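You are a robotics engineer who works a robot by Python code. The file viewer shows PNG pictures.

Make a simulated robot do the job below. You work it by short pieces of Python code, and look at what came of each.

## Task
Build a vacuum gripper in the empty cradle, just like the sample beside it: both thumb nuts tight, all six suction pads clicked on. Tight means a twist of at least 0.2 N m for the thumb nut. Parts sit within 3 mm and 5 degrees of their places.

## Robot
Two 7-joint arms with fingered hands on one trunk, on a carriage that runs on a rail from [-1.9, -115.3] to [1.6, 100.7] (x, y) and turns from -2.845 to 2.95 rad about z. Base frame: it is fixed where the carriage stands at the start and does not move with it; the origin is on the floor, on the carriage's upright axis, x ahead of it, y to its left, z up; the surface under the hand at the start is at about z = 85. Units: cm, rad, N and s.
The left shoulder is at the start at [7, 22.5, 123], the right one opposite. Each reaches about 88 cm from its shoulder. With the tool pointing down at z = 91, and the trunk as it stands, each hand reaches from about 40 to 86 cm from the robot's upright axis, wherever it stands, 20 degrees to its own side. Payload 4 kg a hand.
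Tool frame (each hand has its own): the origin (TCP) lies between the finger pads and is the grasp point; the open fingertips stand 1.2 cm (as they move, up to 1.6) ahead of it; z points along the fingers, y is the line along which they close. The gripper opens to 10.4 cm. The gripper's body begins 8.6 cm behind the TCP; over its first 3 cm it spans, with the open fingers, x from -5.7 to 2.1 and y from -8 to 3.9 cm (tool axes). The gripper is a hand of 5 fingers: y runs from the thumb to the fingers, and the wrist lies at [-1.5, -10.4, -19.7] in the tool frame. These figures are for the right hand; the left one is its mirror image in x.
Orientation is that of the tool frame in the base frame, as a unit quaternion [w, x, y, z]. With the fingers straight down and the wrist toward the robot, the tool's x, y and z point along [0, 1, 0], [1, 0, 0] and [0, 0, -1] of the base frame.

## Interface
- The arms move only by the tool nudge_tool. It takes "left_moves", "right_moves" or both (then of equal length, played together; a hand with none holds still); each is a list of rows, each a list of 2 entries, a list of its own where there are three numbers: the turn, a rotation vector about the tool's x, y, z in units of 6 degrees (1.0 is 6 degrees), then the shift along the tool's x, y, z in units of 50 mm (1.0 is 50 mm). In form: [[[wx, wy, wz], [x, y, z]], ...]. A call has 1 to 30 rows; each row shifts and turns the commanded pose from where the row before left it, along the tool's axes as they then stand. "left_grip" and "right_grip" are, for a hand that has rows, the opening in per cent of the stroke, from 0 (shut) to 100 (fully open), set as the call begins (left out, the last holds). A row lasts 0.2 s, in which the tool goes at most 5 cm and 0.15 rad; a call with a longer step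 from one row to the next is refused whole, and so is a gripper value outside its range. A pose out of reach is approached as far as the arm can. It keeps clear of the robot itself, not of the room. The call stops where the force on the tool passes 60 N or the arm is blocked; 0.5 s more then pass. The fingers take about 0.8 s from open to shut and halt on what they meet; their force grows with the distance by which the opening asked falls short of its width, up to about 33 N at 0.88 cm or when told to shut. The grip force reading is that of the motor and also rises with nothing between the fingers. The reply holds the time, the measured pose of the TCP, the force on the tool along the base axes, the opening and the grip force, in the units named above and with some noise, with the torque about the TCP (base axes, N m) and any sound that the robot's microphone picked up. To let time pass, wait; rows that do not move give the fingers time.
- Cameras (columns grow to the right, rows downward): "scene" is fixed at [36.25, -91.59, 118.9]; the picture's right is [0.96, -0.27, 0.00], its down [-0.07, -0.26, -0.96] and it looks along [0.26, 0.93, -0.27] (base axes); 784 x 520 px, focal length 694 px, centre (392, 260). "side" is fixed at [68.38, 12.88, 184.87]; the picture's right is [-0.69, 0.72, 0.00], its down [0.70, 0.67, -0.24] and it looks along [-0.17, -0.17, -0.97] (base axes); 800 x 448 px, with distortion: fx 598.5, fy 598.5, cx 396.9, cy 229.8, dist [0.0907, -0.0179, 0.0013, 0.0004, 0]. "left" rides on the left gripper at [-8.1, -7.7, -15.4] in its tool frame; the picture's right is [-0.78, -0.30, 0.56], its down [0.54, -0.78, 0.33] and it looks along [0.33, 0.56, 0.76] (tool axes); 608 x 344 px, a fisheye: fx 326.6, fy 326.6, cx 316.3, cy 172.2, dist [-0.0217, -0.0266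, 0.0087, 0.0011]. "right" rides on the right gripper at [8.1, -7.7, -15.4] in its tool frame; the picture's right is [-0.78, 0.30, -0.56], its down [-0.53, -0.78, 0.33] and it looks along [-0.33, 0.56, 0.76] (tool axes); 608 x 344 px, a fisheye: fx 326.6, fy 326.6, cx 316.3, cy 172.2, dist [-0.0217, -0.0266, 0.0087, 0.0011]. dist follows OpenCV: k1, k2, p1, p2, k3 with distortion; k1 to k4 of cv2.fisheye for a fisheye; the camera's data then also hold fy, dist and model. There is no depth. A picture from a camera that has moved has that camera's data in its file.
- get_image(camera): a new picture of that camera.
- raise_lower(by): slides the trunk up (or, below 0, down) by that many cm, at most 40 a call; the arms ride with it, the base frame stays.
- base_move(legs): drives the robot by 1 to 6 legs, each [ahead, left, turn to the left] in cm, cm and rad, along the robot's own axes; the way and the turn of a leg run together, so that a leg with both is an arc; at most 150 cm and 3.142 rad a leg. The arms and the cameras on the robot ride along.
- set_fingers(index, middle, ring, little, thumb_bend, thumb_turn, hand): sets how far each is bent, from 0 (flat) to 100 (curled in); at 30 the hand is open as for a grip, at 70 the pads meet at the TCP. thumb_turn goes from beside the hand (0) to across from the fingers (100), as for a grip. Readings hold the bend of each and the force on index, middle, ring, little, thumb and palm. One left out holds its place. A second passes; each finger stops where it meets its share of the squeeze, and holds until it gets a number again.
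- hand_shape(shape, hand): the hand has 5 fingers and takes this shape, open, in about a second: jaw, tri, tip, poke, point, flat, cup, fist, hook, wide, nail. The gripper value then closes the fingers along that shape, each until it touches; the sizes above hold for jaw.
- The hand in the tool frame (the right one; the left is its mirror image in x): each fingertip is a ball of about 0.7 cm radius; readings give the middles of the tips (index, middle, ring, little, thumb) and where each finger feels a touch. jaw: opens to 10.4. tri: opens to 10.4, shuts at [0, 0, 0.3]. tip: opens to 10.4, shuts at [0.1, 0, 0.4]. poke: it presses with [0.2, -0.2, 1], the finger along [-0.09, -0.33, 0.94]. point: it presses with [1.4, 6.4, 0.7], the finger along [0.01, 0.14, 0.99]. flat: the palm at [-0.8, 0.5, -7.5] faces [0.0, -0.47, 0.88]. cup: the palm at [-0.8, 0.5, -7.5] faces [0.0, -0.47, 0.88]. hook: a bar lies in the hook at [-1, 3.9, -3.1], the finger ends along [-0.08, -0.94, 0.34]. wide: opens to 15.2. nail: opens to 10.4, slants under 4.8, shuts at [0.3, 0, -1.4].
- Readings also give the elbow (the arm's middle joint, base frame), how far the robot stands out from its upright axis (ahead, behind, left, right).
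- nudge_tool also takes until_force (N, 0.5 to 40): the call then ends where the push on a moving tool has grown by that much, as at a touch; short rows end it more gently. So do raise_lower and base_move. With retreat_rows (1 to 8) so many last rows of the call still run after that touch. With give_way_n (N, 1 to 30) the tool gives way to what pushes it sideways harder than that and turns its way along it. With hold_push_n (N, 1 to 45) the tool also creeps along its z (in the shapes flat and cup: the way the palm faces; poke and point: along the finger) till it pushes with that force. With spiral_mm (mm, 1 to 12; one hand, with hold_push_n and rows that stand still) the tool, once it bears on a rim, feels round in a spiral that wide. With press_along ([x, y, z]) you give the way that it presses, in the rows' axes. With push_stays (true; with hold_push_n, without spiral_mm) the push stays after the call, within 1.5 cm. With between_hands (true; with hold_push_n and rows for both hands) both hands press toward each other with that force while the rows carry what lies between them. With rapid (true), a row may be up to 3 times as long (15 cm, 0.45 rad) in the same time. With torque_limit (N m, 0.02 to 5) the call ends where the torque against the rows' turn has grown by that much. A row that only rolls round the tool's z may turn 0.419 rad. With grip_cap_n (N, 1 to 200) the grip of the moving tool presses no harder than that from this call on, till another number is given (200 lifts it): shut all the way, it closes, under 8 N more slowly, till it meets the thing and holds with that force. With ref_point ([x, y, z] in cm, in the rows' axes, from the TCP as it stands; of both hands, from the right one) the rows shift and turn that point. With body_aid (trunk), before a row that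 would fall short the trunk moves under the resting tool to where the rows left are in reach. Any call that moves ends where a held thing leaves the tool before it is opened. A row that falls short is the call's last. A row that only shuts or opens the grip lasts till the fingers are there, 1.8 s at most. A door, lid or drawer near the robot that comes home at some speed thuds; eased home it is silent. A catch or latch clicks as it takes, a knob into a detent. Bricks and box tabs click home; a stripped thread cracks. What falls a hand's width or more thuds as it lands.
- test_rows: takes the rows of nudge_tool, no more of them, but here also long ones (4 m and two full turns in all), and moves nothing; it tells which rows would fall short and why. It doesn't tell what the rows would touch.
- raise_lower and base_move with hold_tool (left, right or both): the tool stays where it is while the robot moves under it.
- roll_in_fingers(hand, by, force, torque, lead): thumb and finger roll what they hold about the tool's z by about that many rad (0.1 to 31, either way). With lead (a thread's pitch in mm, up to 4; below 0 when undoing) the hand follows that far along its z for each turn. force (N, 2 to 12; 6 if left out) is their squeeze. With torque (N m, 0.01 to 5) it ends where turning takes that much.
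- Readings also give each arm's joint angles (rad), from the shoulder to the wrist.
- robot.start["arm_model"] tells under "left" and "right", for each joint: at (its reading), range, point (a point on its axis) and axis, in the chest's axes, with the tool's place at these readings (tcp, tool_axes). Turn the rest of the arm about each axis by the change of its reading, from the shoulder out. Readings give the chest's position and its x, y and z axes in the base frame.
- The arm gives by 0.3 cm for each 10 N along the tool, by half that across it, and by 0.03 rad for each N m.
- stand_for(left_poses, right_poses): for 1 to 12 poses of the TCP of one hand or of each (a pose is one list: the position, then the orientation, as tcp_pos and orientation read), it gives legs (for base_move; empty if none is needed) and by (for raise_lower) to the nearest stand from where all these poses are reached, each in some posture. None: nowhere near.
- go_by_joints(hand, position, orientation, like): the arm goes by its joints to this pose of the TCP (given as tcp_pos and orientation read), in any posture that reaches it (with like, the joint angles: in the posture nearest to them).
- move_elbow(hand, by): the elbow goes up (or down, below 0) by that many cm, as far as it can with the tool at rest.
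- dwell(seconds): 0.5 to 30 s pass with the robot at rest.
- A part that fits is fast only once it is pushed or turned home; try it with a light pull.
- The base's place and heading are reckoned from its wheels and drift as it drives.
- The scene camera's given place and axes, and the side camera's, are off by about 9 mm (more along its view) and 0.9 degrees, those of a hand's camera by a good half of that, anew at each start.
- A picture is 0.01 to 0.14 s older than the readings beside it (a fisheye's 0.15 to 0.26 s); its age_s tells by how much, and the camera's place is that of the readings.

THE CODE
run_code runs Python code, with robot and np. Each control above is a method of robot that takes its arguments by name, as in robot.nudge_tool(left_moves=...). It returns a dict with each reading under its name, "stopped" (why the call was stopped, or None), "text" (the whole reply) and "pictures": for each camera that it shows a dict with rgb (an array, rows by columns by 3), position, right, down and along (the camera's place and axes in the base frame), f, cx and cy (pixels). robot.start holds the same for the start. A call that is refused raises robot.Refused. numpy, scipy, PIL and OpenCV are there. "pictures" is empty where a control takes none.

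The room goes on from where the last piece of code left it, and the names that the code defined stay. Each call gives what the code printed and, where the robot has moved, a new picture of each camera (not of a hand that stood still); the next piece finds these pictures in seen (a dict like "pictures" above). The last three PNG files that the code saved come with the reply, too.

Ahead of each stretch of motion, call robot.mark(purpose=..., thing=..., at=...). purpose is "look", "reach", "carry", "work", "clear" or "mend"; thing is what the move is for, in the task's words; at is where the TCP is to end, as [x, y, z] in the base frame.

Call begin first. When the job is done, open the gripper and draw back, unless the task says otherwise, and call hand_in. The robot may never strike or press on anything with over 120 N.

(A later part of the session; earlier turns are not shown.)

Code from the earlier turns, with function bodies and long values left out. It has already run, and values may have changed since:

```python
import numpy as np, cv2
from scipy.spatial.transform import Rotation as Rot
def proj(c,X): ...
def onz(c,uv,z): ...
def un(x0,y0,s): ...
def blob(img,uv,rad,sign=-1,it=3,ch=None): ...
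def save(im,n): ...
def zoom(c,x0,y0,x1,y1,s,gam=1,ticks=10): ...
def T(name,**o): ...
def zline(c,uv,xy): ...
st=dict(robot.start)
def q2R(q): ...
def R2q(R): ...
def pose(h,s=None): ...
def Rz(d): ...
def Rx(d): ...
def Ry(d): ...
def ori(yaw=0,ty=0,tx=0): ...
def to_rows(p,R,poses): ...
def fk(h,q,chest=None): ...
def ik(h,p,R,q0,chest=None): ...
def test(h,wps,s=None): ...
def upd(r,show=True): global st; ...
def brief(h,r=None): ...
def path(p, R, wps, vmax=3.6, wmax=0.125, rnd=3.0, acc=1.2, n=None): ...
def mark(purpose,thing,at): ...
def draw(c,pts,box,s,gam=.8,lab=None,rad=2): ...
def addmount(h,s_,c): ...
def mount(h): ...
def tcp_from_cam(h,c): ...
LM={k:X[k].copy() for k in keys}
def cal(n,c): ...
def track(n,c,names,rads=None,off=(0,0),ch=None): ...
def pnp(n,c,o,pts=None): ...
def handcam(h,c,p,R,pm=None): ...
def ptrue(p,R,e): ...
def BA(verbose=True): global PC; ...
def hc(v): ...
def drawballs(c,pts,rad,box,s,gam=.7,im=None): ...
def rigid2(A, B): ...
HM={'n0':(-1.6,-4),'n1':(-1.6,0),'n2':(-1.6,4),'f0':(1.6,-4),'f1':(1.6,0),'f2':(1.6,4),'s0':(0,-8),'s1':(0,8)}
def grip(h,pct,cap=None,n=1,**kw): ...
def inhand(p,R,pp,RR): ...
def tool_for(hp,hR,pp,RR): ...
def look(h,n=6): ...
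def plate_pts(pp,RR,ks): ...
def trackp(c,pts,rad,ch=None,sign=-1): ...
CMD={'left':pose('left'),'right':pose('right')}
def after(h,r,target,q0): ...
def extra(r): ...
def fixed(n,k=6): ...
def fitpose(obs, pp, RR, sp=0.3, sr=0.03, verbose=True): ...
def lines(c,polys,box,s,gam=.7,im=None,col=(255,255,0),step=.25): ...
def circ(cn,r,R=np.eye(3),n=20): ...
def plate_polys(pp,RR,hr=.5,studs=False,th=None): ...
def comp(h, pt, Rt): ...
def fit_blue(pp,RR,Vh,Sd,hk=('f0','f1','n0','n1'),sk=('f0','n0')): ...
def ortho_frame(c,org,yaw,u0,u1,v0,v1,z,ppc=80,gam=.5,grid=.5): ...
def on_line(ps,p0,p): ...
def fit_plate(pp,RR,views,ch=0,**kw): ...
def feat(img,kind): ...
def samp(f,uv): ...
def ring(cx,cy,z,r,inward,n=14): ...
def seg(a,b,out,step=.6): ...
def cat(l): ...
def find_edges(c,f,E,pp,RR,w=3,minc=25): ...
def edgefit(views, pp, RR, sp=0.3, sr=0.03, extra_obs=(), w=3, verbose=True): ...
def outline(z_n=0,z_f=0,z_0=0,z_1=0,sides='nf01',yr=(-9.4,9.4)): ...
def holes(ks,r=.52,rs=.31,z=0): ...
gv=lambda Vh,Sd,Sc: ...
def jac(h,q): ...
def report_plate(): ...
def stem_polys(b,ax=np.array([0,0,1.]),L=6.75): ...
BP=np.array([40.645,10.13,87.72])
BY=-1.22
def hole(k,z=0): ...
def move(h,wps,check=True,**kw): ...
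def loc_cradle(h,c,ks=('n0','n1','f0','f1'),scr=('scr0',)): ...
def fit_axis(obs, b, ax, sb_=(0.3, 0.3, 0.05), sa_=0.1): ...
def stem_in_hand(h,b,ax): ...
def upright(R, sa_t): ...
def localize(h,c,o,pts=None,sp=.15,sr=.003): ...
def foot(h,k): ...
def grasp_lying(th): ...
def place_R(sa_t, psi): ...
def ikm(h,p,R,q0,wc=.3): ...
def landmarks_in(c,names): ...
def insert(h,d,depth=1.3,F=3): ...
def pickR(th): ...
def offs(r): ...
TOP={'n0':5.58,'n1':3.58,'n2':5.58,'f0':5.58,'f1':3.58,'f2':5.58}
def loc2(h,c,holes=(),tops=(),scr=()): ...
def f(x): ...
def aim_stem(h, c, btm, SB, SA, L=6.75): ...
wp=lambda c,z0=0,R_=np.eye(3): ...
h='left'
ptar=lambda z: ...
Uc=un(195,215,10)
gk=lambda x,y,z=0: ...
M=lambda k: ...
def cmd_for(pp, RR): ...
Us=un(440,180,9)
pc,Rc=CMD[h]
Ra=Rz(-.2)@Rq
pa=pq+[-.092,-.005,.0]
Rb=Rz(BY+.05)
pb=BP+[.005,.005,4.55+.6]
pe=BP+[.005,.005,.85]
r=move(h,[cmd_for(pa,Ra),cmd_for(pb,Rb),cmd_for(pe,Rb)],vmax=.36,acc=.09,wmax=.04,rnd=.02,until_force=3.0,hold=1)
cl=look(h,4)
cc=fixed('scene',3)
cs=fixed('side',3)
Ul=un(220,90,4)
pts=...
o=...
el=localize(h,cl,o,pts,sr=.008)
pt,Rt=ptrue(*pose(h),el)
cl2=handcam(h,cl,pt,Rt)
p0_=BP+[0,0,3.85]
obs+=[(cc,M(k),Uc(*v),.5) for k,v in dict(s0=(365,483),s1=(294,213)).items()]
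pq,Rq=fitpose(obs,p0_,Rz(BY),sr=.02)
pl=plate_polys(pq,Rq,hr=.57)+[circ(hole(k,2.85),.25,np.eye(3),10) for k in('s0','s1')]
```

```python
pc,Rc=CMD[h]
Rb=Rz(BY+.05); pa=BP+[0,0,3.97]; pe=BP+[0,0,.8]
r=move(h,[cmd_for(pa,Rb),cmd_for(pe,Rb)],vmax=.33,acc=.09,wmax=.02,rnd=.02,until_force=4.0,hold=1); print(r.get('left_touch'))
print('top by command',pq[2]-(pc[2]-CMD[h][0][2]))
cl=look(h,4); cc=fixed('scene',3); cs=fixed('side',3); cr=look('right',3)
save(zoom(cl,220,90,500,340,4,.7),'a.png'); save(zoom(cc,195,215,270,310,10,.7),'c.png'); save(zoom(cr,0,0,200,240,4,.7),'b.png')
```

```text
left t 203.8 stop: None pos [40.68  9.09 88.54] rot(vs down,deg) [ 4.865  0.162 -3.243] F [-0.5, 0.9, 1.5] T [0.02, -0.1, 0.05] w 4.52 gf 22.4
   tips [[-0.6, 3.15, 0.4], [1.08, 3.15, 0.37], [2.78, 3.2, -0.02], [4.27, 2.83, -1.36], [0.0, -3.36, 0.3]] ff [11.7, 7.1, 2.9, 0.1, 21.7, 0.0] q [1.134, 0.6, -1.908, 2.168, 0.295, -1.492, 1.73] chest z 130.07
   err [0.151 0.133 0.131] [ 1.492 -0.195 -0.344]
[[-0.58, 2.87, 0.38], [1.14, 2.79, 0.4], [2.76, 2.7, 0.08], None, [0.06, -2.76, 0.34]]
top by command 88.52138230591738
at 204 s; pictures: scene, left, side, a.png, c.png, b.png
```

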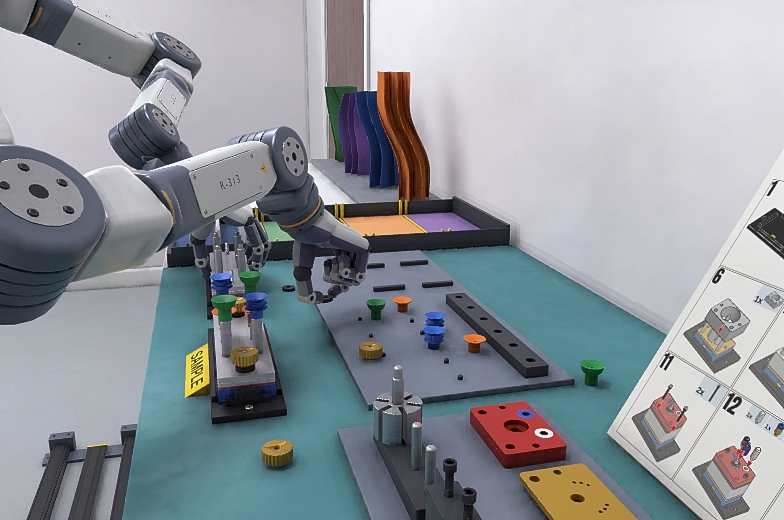

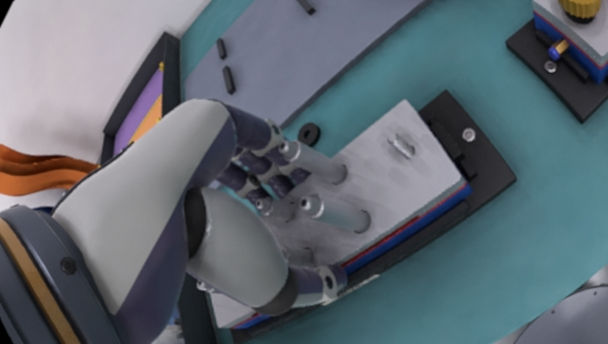

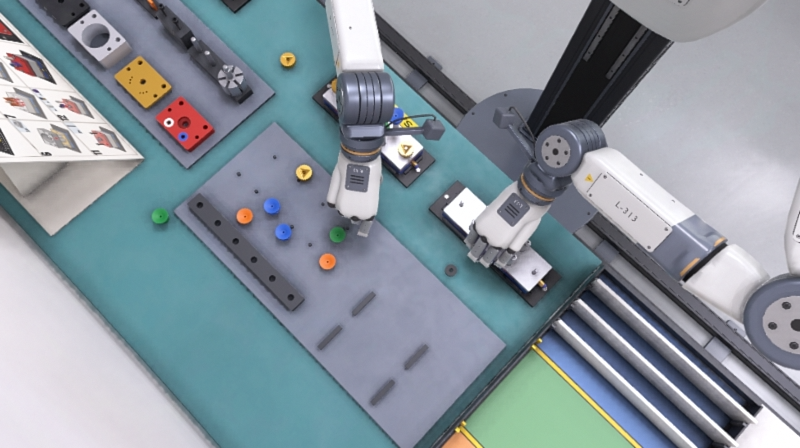

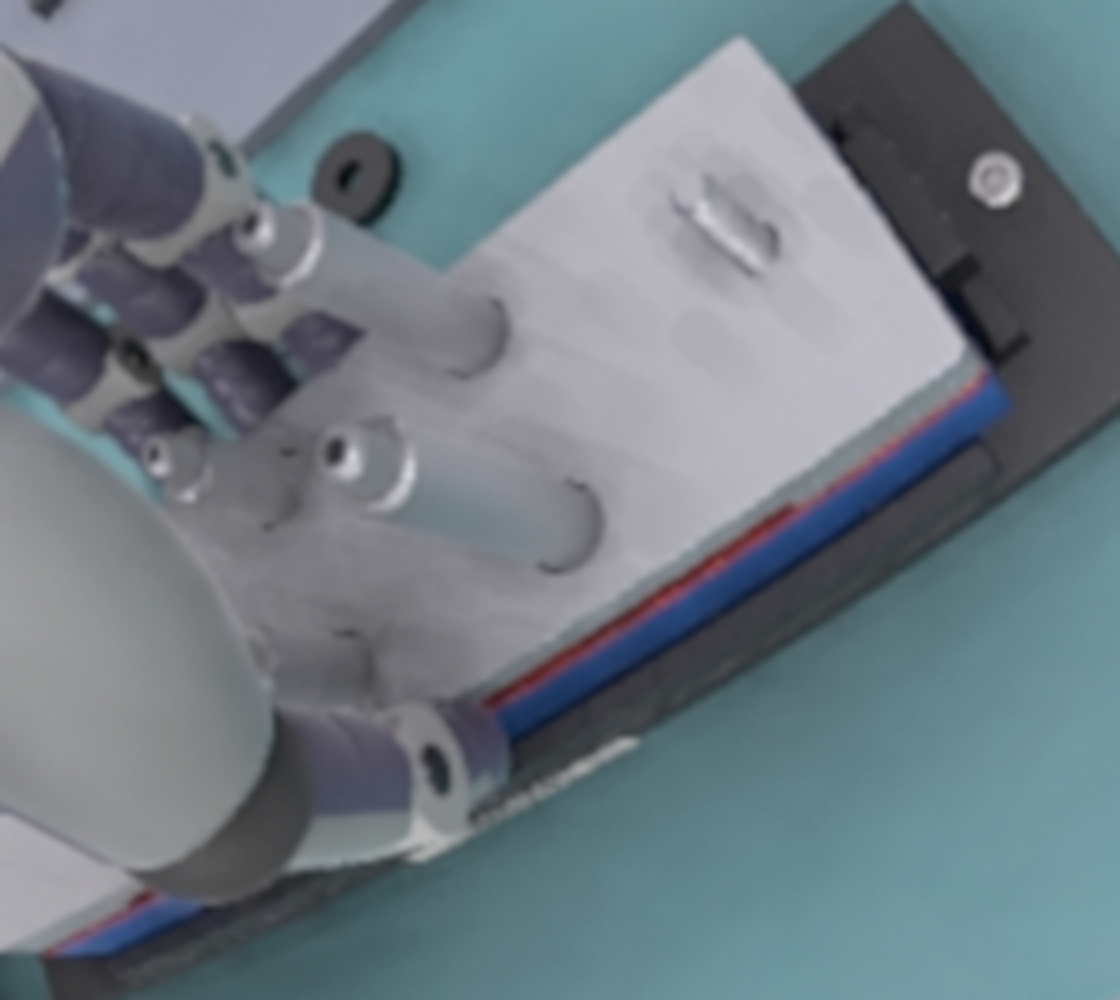

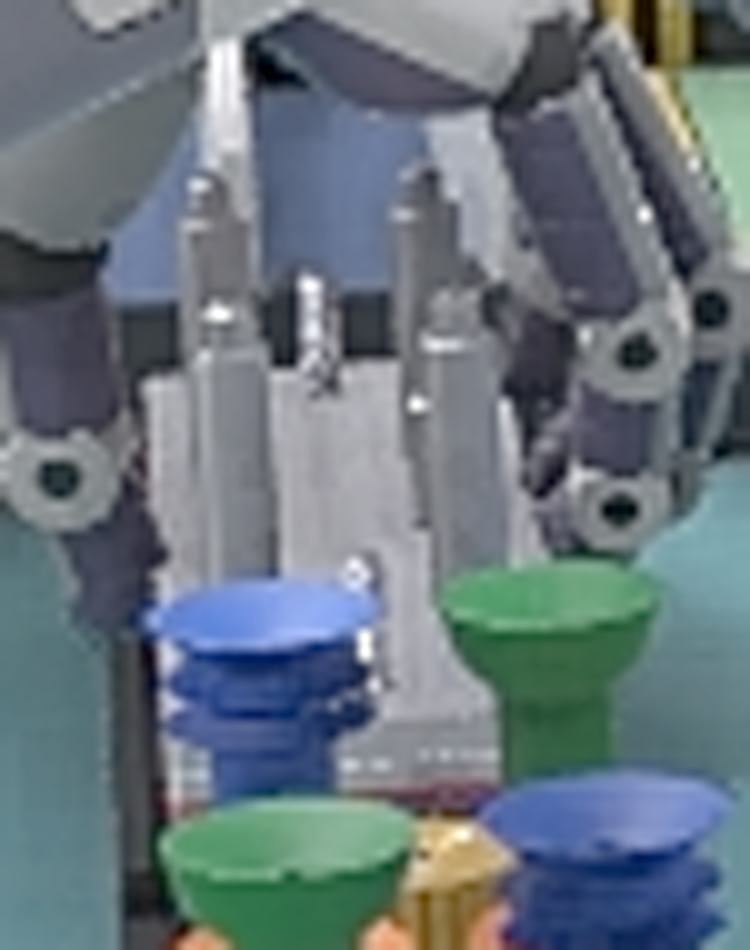

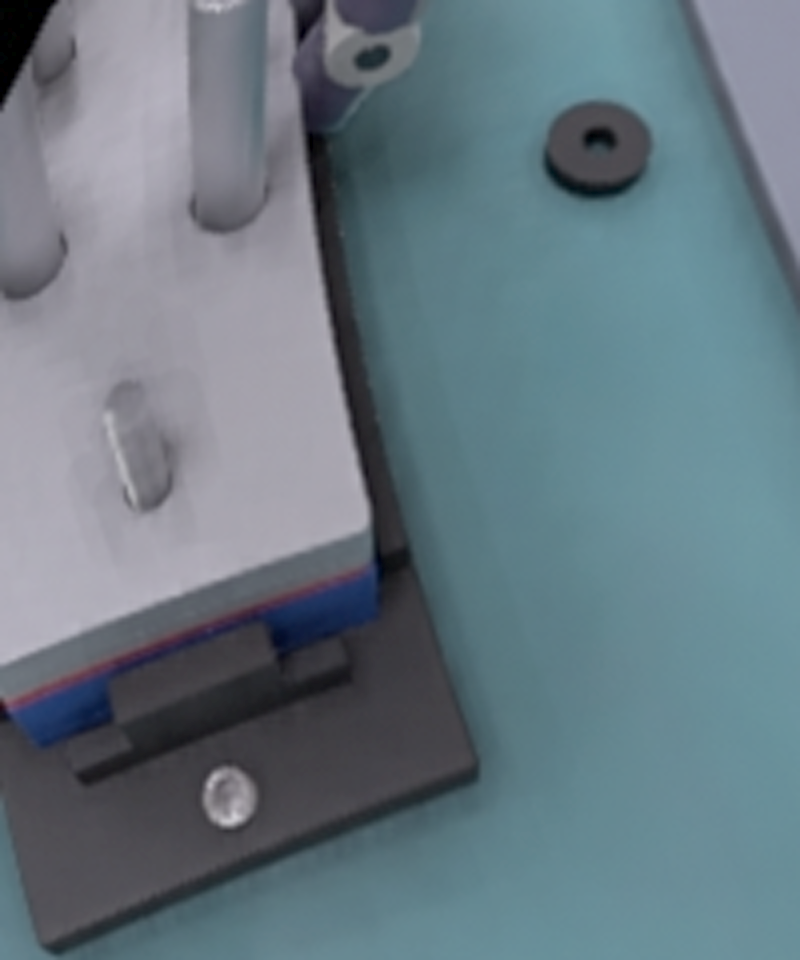

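```python
cs=fixed('side',6); cc=fixed('scene',6)
W2=np.array([49.2,8.17,85.07])
uv=blob(cs['rgb'],proj(cs,W2+[0,0,.4])[0],7.5,ch=1); print(onz(cs,uv,85.07+.35))
im=lines(cs,wp(W2)+[np.array([[x,-2,85.87],[x,16,85.87]]) for x in (51.,52.)],(400,225,500,325),10); save(im,'a.png')
save(lines(cc,wp(W2),(265,270,315,305),16),'b.png')
Rw2=ori(-82); NPl=np.array([-.24,-.1,-1.4]); gw=W2+[0,0,.75]-Rw2@NPl
pc,Rc=CMD[h]
wps=[(pc+[0,0,7.3],Rc),(np.array([47.5,8.5,96.]),ori(-45)),(gw+[0,0,5.5],Rw2)]
print(gw,test(h,wps+[(gw,Rw2)]))
```

```text
[49.191  8.169 85.42 ]
[49.452  8.104 84.42 ] every row is in reach
left fingertips at the last pose, as now bent (base frame): [[49.2, 4.9, 83.8], [50.9, 5.1, 83.8], [52.6, 5.4, 84.2], [54.0, 6.0, 85.5], [48.9, 11.4, 83.9]]
at 204 s; pictures: scene, side, a.png, b.png
```

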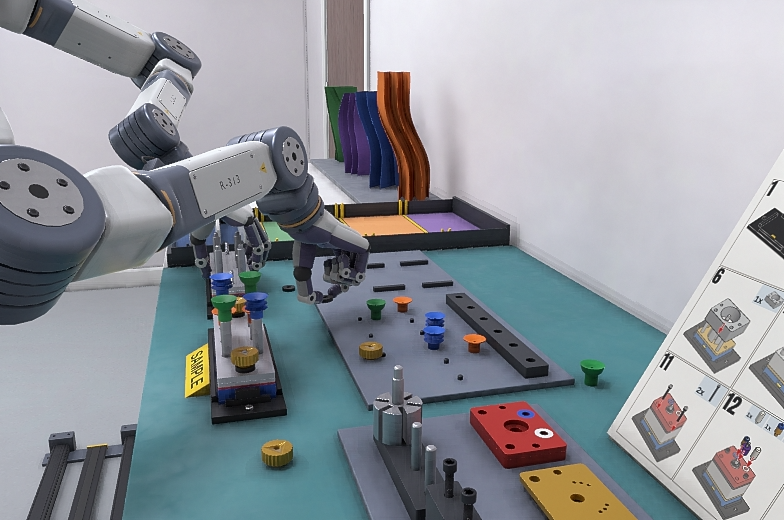

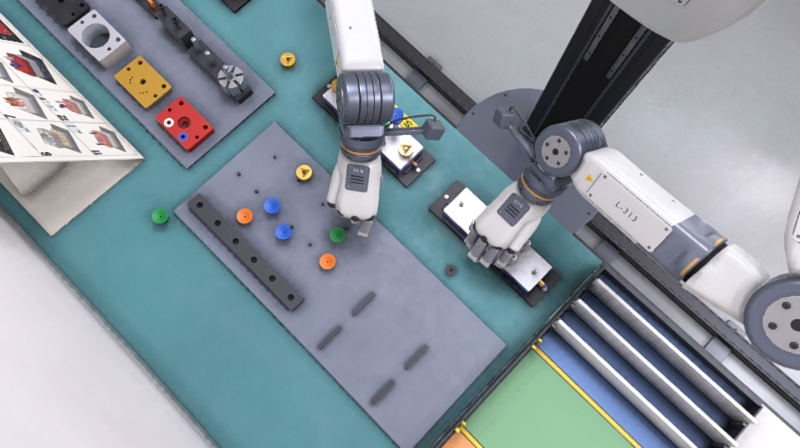

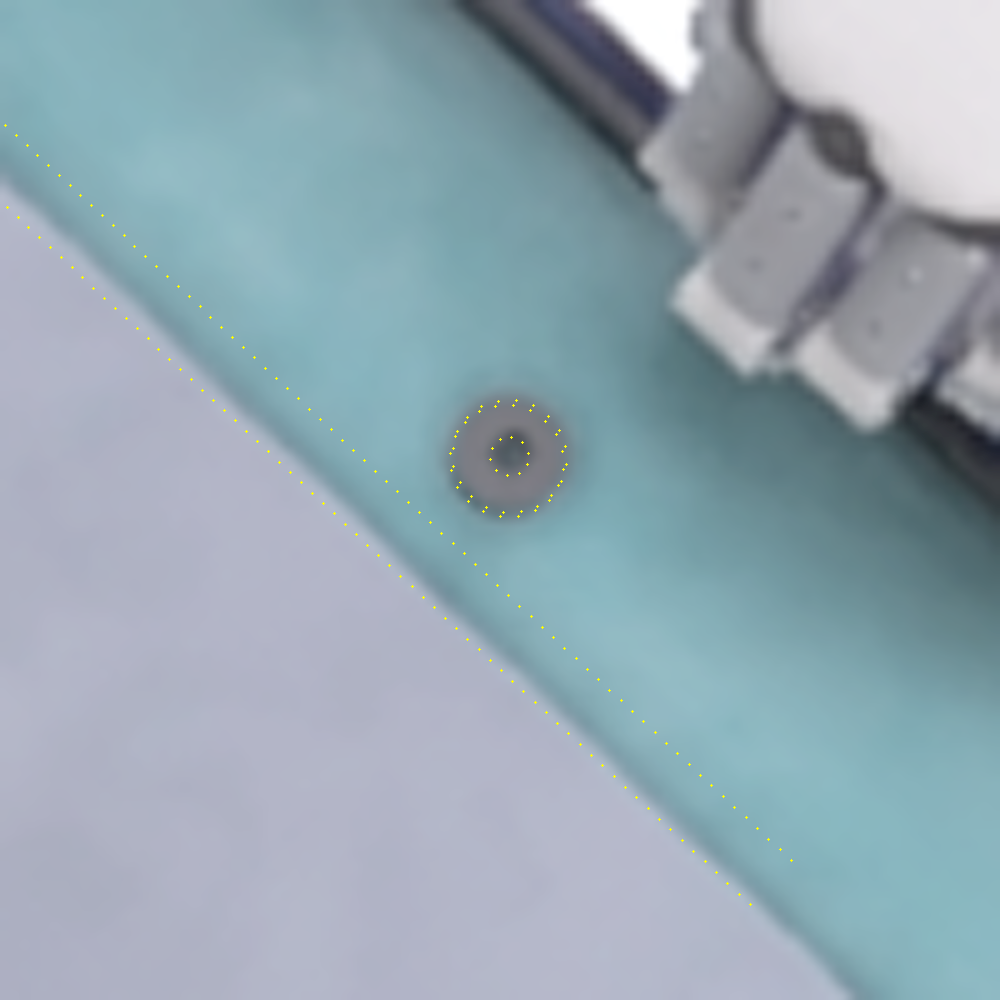

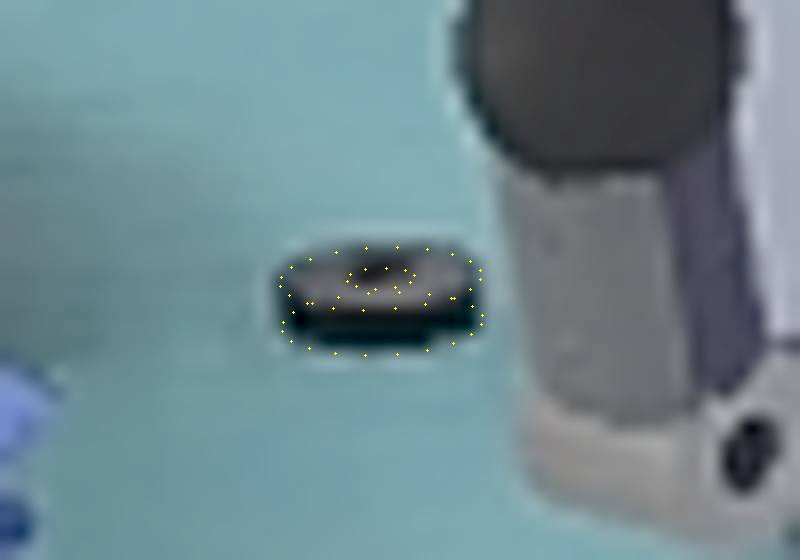

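```python
Rw2=ori(-70); gw=W2+[0,0,.75]-Rw2@NPl
mark('clear','grey clamp plate',pc+[0,0,7])
r=grip(h,64)
mark('reach','washer',gw)
wps=[(pc+[0,0,7.5],Rc),(np.array([48.,8.5,96.3]),ori(-42)),(gw+[0,0,5.5],Rw2)]
r=move(h,wps,vmax=3.2,rnd=1.8)
upd(robot.hand_shape(shape='nail',hand=h))
r=move(h,[(gw+[0,0,1.6],Rw2)],grip=29,pre=2,vmax=1.4,acc=.6,hold=2)
cl=look(h,5); p,R=pose(h); tips=[p+R@np.array(t) for t in st['left_fingertips']]
im=lines(cl,wp(W2),(220,150,400,320),6); save(drawballs(cl,[tips[0],tips[4]],.7,(220,150,400,320),6,im=im),'a.png')
```

```text
left t 204.8 stop: stopped in row 1 (right hand): the held thing left the tool; the commanded pose is now the measured one pos [40.78  9.07 88.46] rot(vs down,deg) [ 4.781  0.405 -3.16 ] F [-0.1, 0.2, 1.4] T [0.04, -0.01, 0.03] w 6.81 gf 0.1
   tips [[-0.64, 4.16, 0.45], [1.12, 4.12, 0.38], [2.75, 4.13, -0.07], [4.17, 4.09, -1.2], [0.06, -4.35, 0.31]] ff [0.0, 0.0, 0.0, 0.0, 0.1, 0.0] q [1.133, 0.602, -1.906, 2.164, 0.297, -1.489, 1.728] chest z 130.07
left t 208.2 stop: None pos [49.88  8.15 89.93] rot(vs down,deg) [  1.382   0.691 -70.299] F [0.3, 0.7, 0.1] T [-0.05, -0.03, -0.02] w 6.68 gf 0.1
   tips [[-0.64, 4.16, 0.45], [1.13, 4.03, 0.41], [2.75, 4.13, -0.07], [4.16, 3.94, -1.28], [-0.02, -4.07, 0.34]] ff [0.0, 0.0, 0.0, 0.0, 0.0, 0.0] q [1.491, 0.656, -2.098, 1.738, 1.48, -0.398, -0.148] chest z 130.33
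   err [ 0.42  -0.008  0.01 ] [ 1.434 -0.213 -0.303]
left t 212.8 stop: None pos [49.77  8.13 86.01] rot(vs down,deg) [  1.381   0.863 -70.185] F [0.4, -0.4, -0.1] T [-0.01, 0.0, -0.02] w 3.08 gf 0.2
   tips [[-0.14, 2.31, -1.43], [0.89, -0.44, -4.69], [2.48, -0.71, -5.48], [3.74, -0.96, -6.15], [-0.15, -2.24, -1.51]] ff [0.0, 0.0, 0.0, 0.0, 0.0, 0.1] q [1.405, 0.623, -2.1, 1.662, 1.456, -0.349, -0.176] chest z 130.33
   err [ 0.31  -0.028 -0.01 ] [ 1.527 -0.08  -0.19 ]
   > left_mean force: [-0.27, 0.48, -0.46]
   > right_mean force: [-0.24, -0.24, 0.04]
at 213 s; pictures: scene, right, left, side, a.png
```

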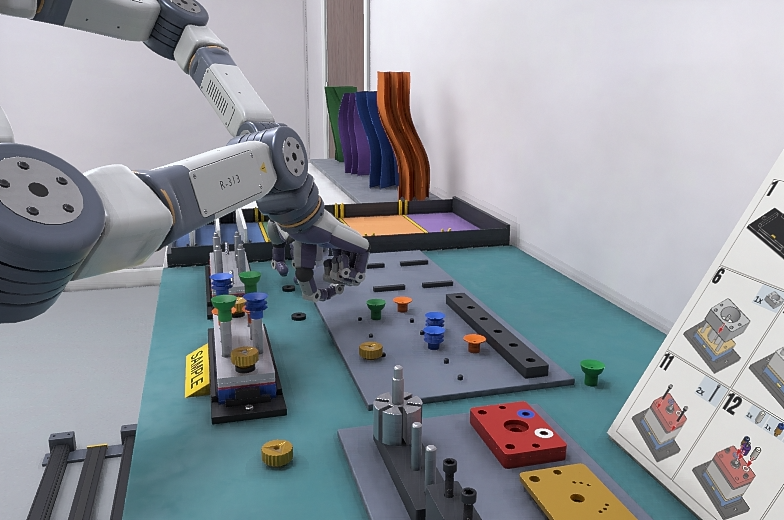

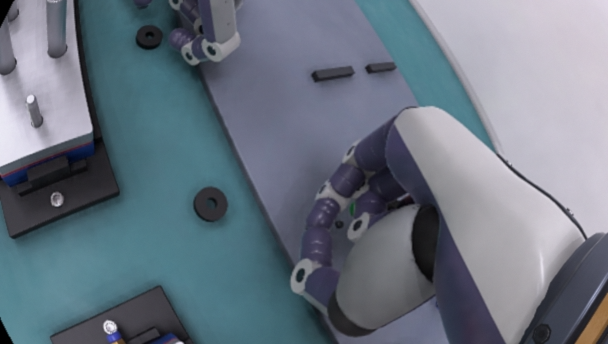

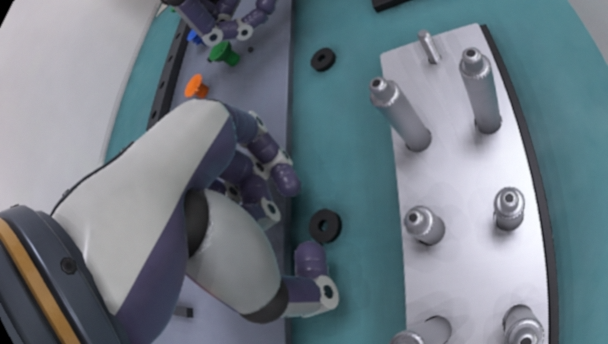

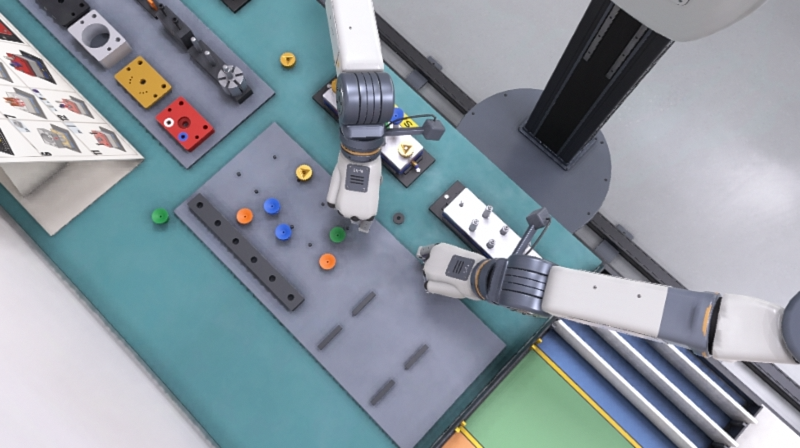

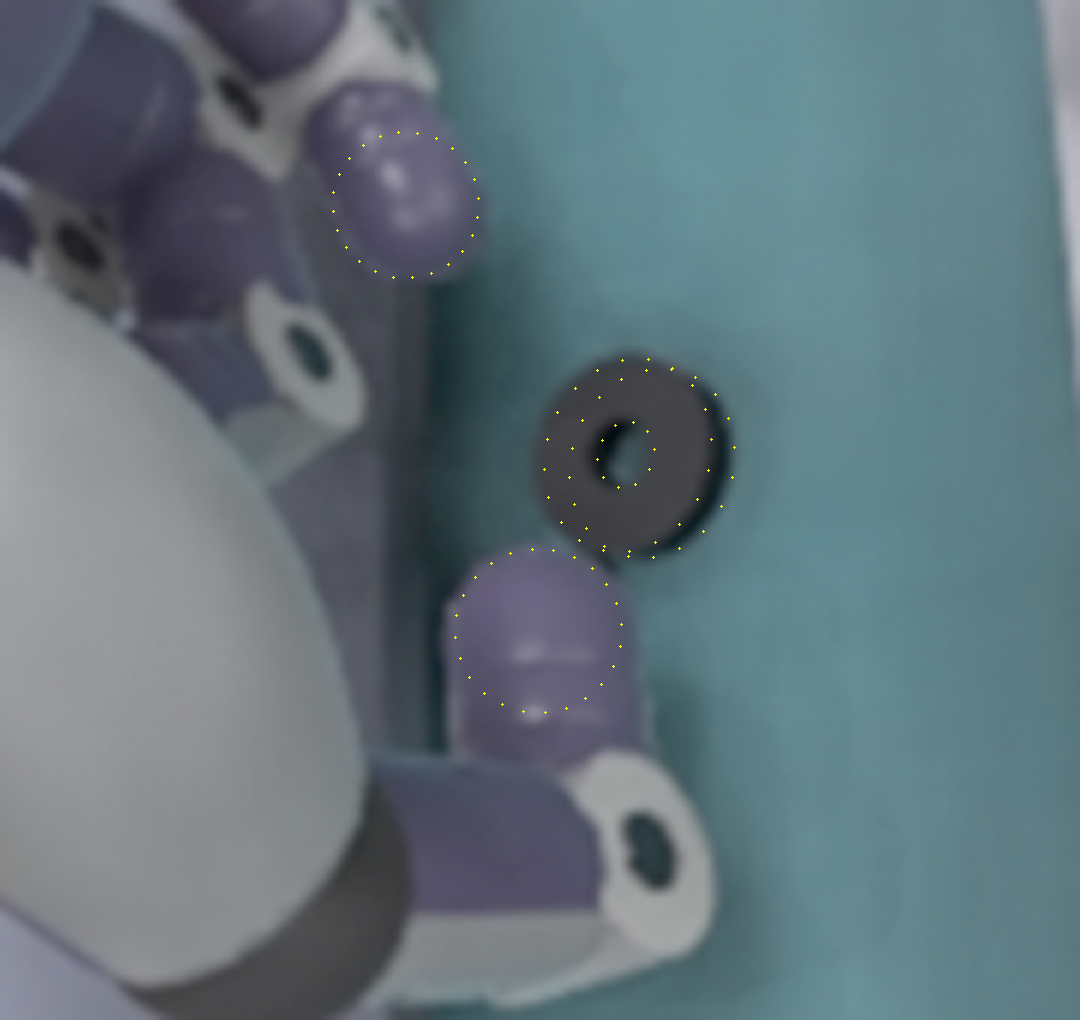

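```python
CMD[h]=pose(h); pc,Rc=CMD[h]
w=onz(cl,blob(cl['rgb'],un(220,150,6)(623,455),17,ch=1)*0+un(220,150,6)(622,455),85.52); print(w-W2)
Rt_=ori(-70); tgt=np.r_[w[:2],85.82]-Rt_@np.array([-.16,-.06,-1.4]); print(tgt-pc)
r=move(h,[(tgt+[0,0,.6],Rt_),(tgt-[0,0,.45],Rt_)],vmax=.5,acc=.25,rnd=.2,until_force=3); print(r.get('left_touch'))
if r['stopped']:
    r=grip(h,0,cap=4,n=2,hold_push_n=3); print(r.get('left_touch'))
    cl=look(h,3); save(zoom(cl,240,150,400,320,6,.7),'a.png')
```

```text
[0.037 0.001 0.45 ]
[-0.362  0.039 -1.59 ]
left t 214.9 stop: stopped in row 7 (left hand): the force on the tool changed by as much as was asked; the commanded pose now lies on the row's line, as far along as the tool got pos [49.31  8.22 84.33] rot(vs down,deg) [ -0.259  -0.086 -70.19 ] F [1.0, 0.1, 1.1] T [-0.06, -0.02, 0.01] w 2.98 gf 0.2
   tips [[-0.15, 2.23, -1.4], [0.89, -0.44, -4.69], [2.48, -0.71, -5.48], [3.74, -0.96, -6.15], [-0.15, -2.24, -1.51]] ff [1.6, 0.0, 0.0, 0.0, 0.0, 0.1] q [1.353, 0.628, -2.089, 1.628, 1.504, -0.307, -0.258] chest z 130.33
   err [-0.098  0.051  0.36 ] [-0.246  0.073 -0.19 ]
   > stopped in row 7 (left hand): the force on the tool changed by as much as was asked; the commanded pose now lies on the row's line, as far along as the tool got
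[[-0.64, 1.77, -0.76], None, None, None, None]
left t 216.6 stop: None pos [49.3   8.23 84.28] rot(vs down,deg) [ -0.259  -0.086 -70.19 ] F [0.0, 0.7, 2.5] T [0.01, 0.01, -0.01] w 1.44 gf 3.8
   tips [[-0.31, 1.3, -1.46], [0.98, -0.34, -5.44], [2.45, -0.52, -6.16], [3.68, -0.68, -6.71], [-0.29, -1.61, -1.47]] ff [5.0, 0.1, 0.0, 0.1, 4.4, 0.1] q [1.353, 0.628, -2.089, 1.627, 1.503, -0.307, -0.258] chest z 130.33
[[-0.3, 1.01, -1.01], None, None, None, [-0.06, -1.06, -1.07]]
at 217 s; pictures: scene, left, side, a.png
```

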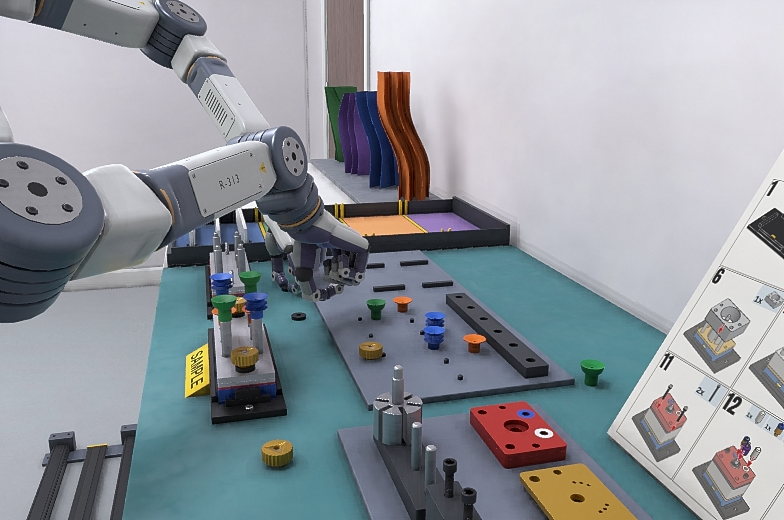

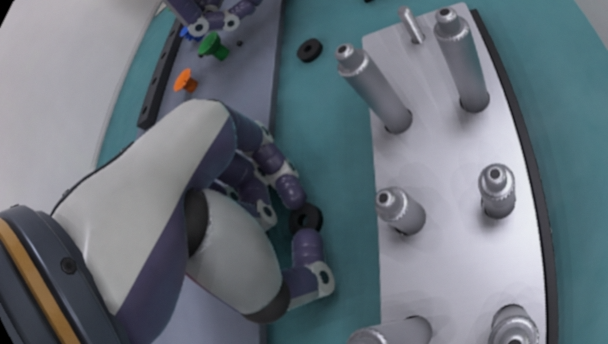

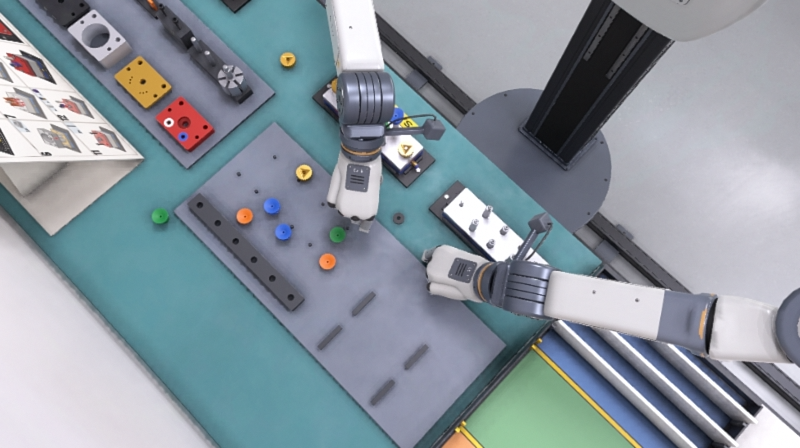

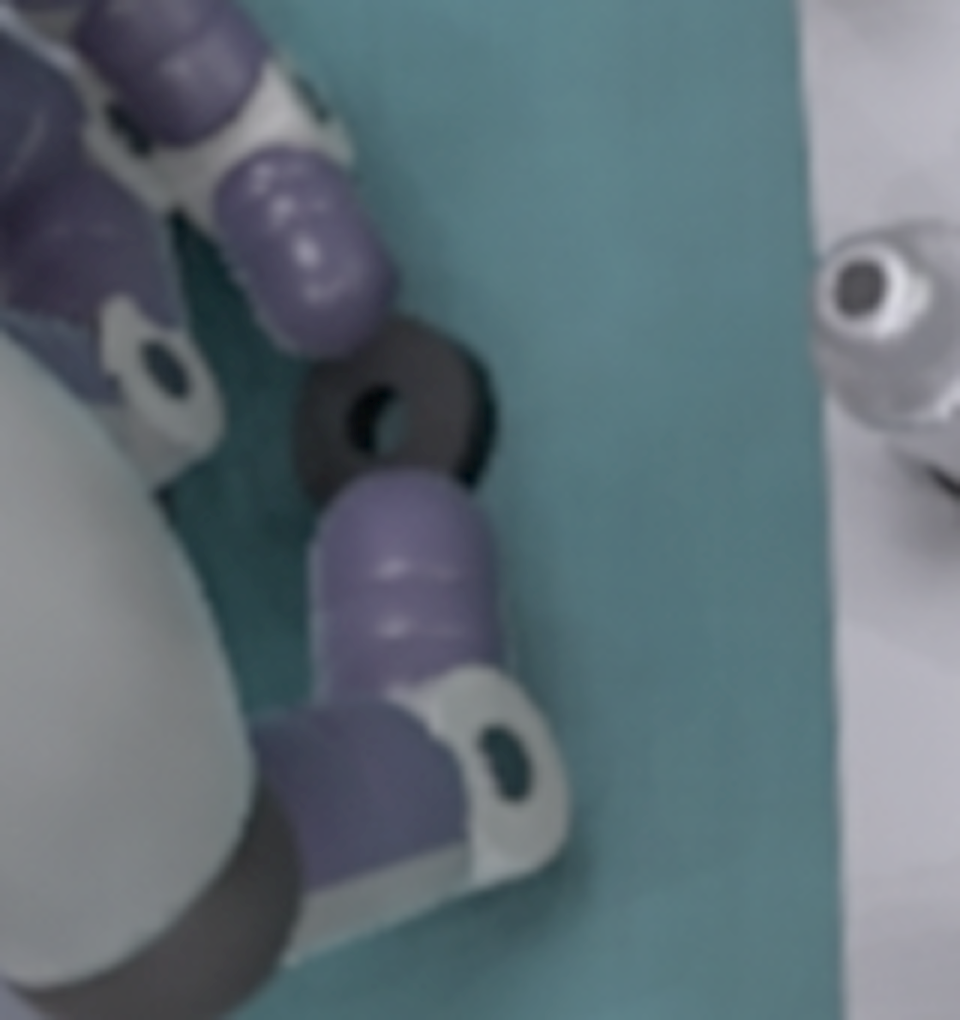

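```python
p,R=pose(h); w=onz(cl,un(240,150,6)(379,421),85.52); WH=R.T@(w-p); print('in hand',WH)
CMD[h]=(np.r_[CMD[h][0][:2],p[2]-.12],CMD[h][1]); pc,Rc=CMD[h]
Rs=ori(-15); ps_=hole('s1',2.88+.55+.45)-Rs@(WH+[0,0,.1])
mark('carry','washer',ps_-[0,0,2.3])
r=move(h,[(pc+[0,0,4],Rc),(np.array([47.5,13.,95.]),ori(-48)),(ps_+[.5,0,3.8],ori(-18)),(ps_,Rs)],vmax=3.8,acc=1.0,wmax=.14,rnd=2.5,hold=2); print(r.get('left_touch'))
cl=look(h,4); cs=fixed('side',3); cc=fixed('scene',3); p,R=pose(h)
stud=lambda k:[circ(hole(k,z),.25,np.eye(3),10) for z in(1.03,2.7)]+[hole(k,2.88)+np.array([[-.02,0,0],[.02,0,0]])]
pl=wp(p+R@(WH+[0,0,.1])-[0,0,.45])+stud('s1')+[circ(hole(k,5.55),.25,np.eye(3),10) for k in('n2','f2','n0','f0')]+[circ(hole(k,3.55),.25,np.eye(3),10) for k in('n1','f1')]
save(lines(cl,pl,(260,110,520,300),5),'a.png'); save(zoom(cl,280,190,360,260,13,.6),'b.png'); save(lines(cc,pl,(195,215,260,280),12),'c.png')
```

```text
in hand [-0.281 -0.147 -1.24 ]
left t 219.7 stop: None pos [41.11 18.61 90.38] rot(vs down,deg) [  0.081  -0.244 -15.435] F [0.0, -0.7, -0.1] T [-0.02, 0.01, 0.01] w 1.43 gf 4.0
   tips [[-0.31, 1.3, -1.46], [0.93, -0.39, -5.47], [2.47, -0.55, -6.21], [3.66, -0.68, -6.74], [-0.29, -1.61, -1.47]] ff [2.7, 0.0, 0.0, 0.0, 3.0, 0.1] q [1.08, 1.075, -1.799, 2.271, 0.265, -1.009, 1.36] chest z 130.33
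   err [ 0.08   0.249 -0.08 ] [ 0.049 -0.251 -0.435]
   > left_mean force: [-0.05, -0.01, -0.09]
   > right_mean force: [-0.01, -0.05, 0.31]
[[-0.09, 0.8, -0.97], None, None, None, [0.01, -1.04, -0.73]]
at 220 s; pictures: scene, left, side, a.png, b.png, c.png
```

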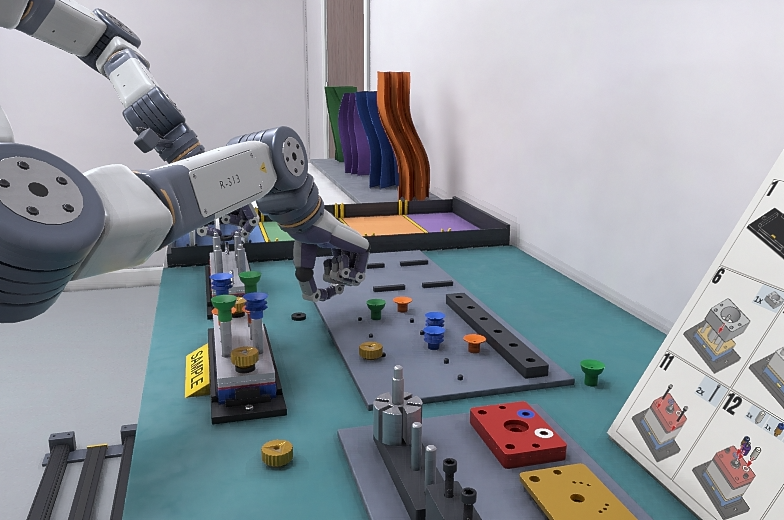

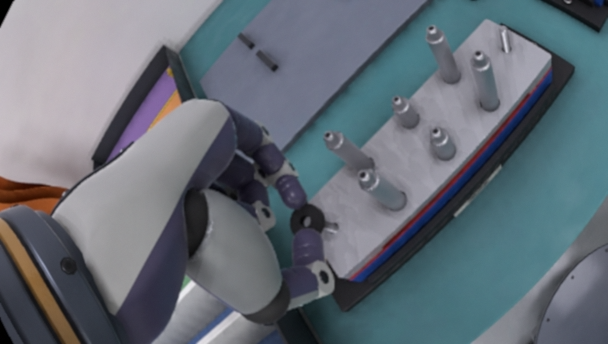

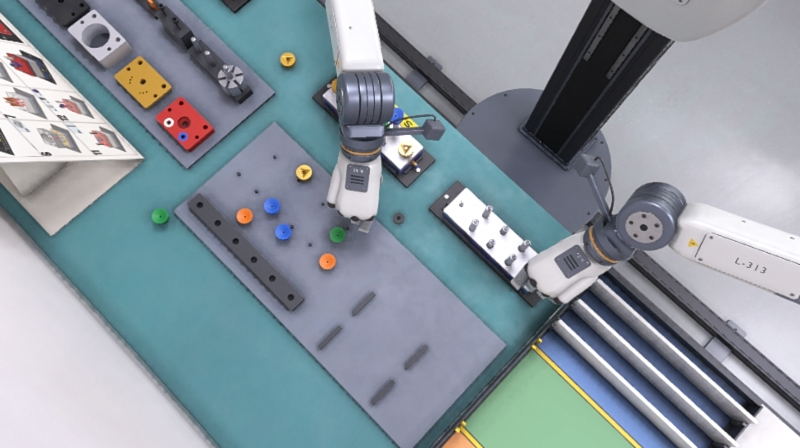

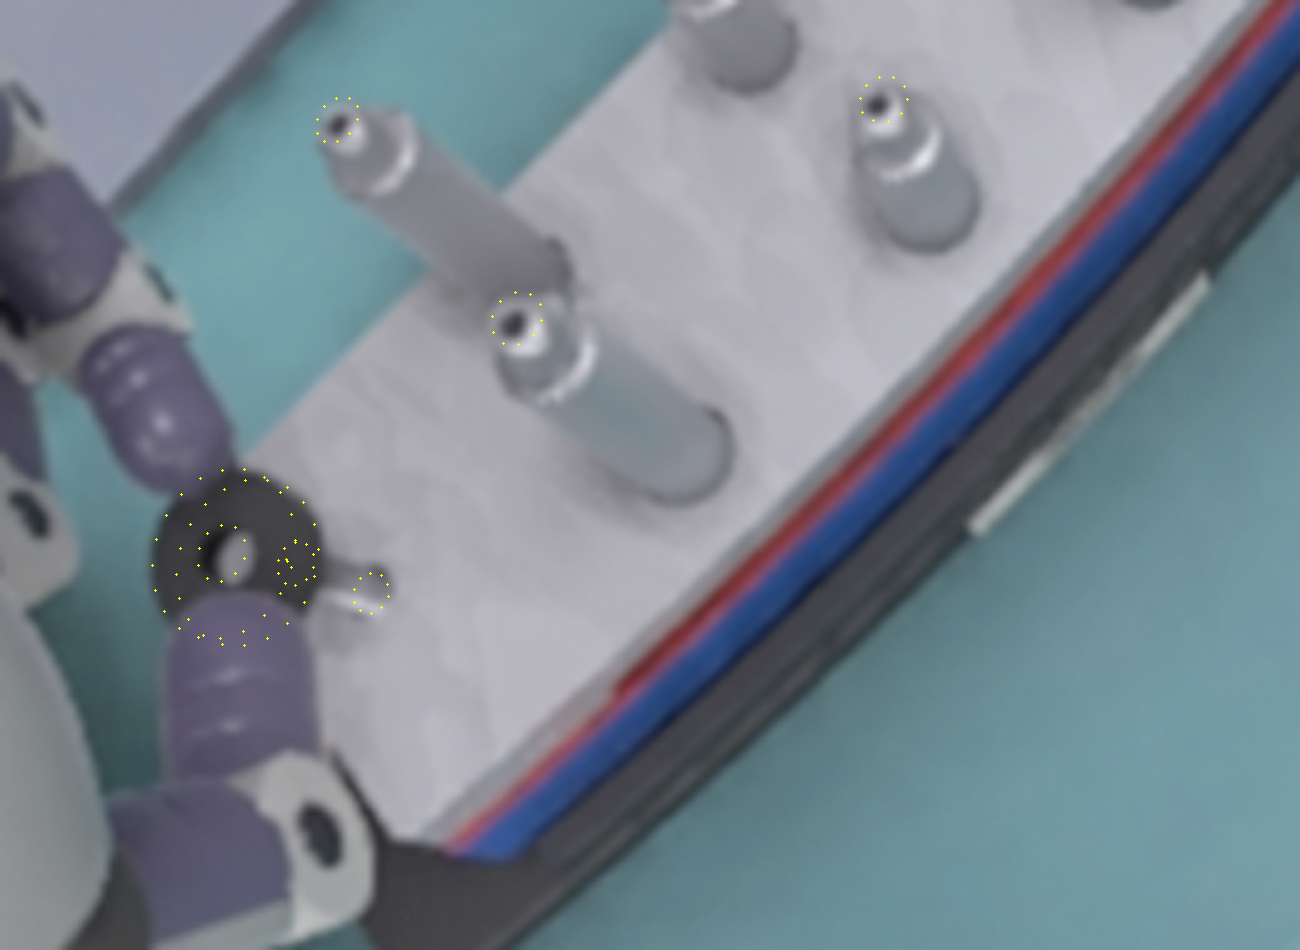

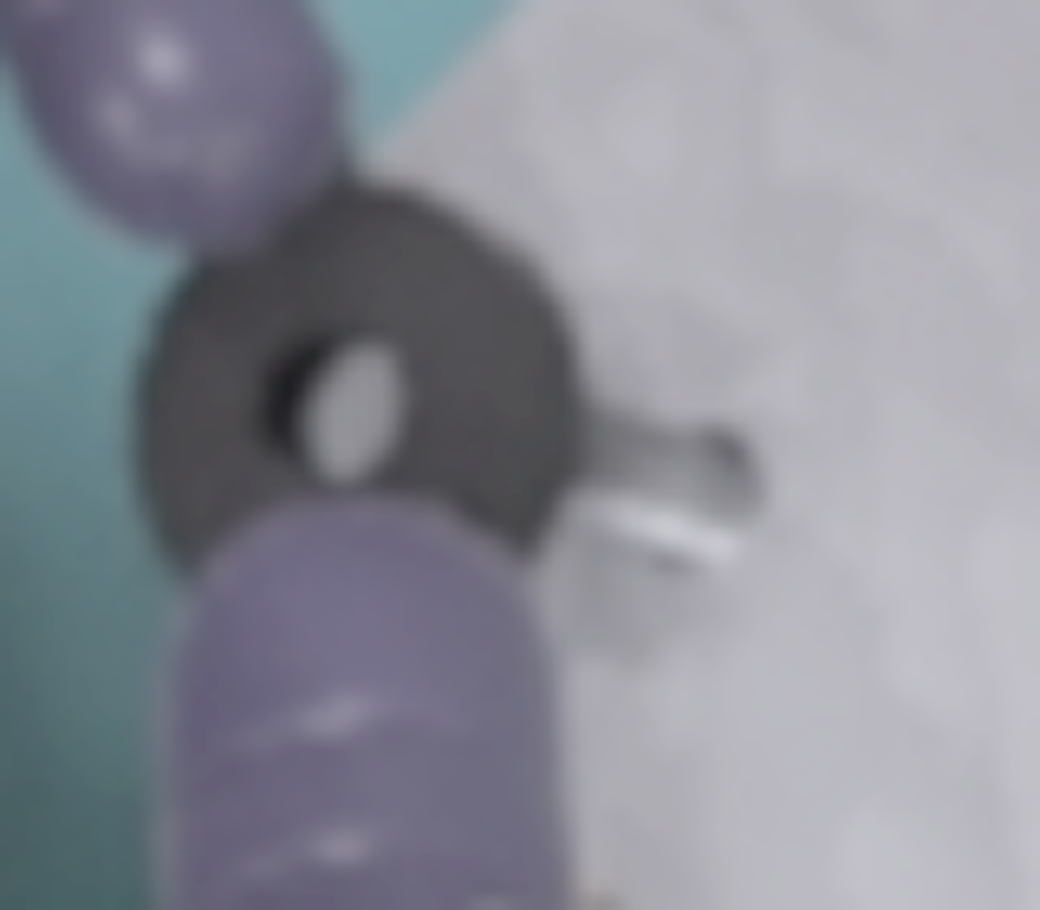

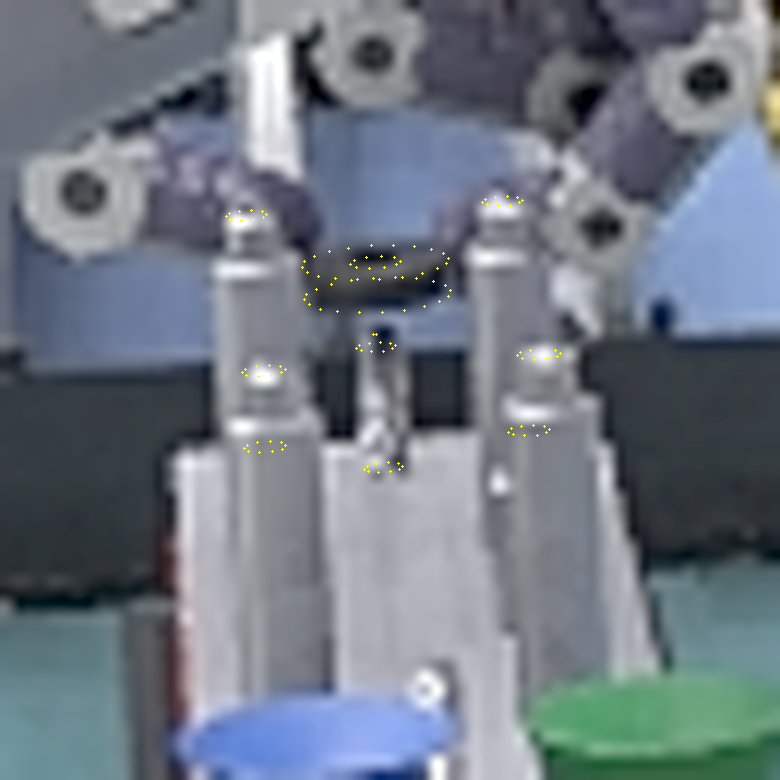

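```python
def loc_tops(h,c,ks,guess={},sr=.003):
    pts={k:hole(k,TOP[k]-.03) for k in ks}; o={}
    for k in ks:
        uv=guess.get(k,proj(c,pts[k])[0]); ppc=c['f']/np.linalg.norm(pts[k]-c['position'])
        g_=cv2.GaussianBlur(c['rgb'].astype(np.float32).mean(2),(0,0),.09*ppc)-cv2.GaussianBlur(c['rgb'].astype(np.float32).mean(2),(0,0),.2*ppc)
        w=int(.3*ppc); x0,y0=int(round(uv[0]))-w,int(round(uv[1]))-w; sub=g_[y0:y0+2*w+1,x0:x0+2*w+1]; j,i=np.unravel_index(sub.argmin(),sub.shape)
        o[k]=blob(c['rgb'],(x0+i,y0+j),max(2.2,.19*ppc))
    e=localize(h,c,o,pts,sr=sr); return e,handcam(h,c,*ptrue(*pose(h),e))
el,cl2=loc_tops(h,cl,['n2','f2','n1','f1','n0','f0']); pt,Rt=ptrue(*pose(h),el)
zt=(pt+Rt@(WH+[0,0,.12]))[2]; U=un(280,190,13)
wt=onz(cl2,U(337,412),zt); wb=onz(cl2,U(372,425),zt-.45); print('top',wt-hole('s1'),'bottom',wb-hole('s1'),'outline',onz(cl2,U(358,412),zt-.2)-hole('s1'))
print('stud base seen',onz(cl2,U(700,490),88.75)-hole('s1'))
```

```text
loc e [-0.082 -0.06   0.152] [ 0.106 -0.01  -0.011] res [0.3 0.3 0.2 0.3 0.  0.2]
top [-0.121  0.152  3.93 ] bottom [0.011 0.224 3.48 ] outline [-0.061  0.15   3.73 ]
stud base seen [ 0.067 -0.03   1.03 ]
at 220 s; pictures: none, as the robot has not moved
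```

```python
pc,Rc=CMD[h]; a=pc-[-.02,.23,.15]
r=move(h,[(a,Rc),(a-[0,0,2.3],Rc)],vmax=.42,acc=.15,rnd=.05,until_force=2.5,hold=1); print(r.get('left_touch'),pc[2]-CMD[h][0][2])
cl=look(h,3); save(zoom(cl,260,160,400,290,7,.6),'b.png')
```

```text
left t 222.2 stop: stopped in row 10 (left hand): the force on the tool changed by as much as was asked; the commanded pose now lies on the row's line, as far along as the tool got pos [41.14 18.33 88.05] rot(vs down,deg) [  0.     -0.163 -14.954] F [-0.1, -0.2, -0.2] T [-0.02, 0.01, -0.03] w 1.43 gf 4.0
   tips [[-0.31, 1.3, -1.46], [0.93, -0.39, -5.47], [2.47, -0.55, -6.21], [3.66, -0.68, -6.74], [-0.29, -1.61, -1.47]] ff [3.9, 0.0, 0.0, 0.1, 3.5, 0.1] q [1.052, 1.04, -1.831, 2.217, 0.204, -0.988, 1.407] chest z 130.31
   err [0.09  0.199 0.04 ] [-0.021 -0.161  0.046]
   > stopped in row 10 (left hand): the force on the tool changed by as much as was asked; the commanded pose now lies on the row's line, as far along as the tool got
[[-0.1, 0.79, -0.89], None, None, None, [-0.02, -1.07, -0.79]] 2.410205379356867
at 222 s; pictures: scene, left, side, b.png
```

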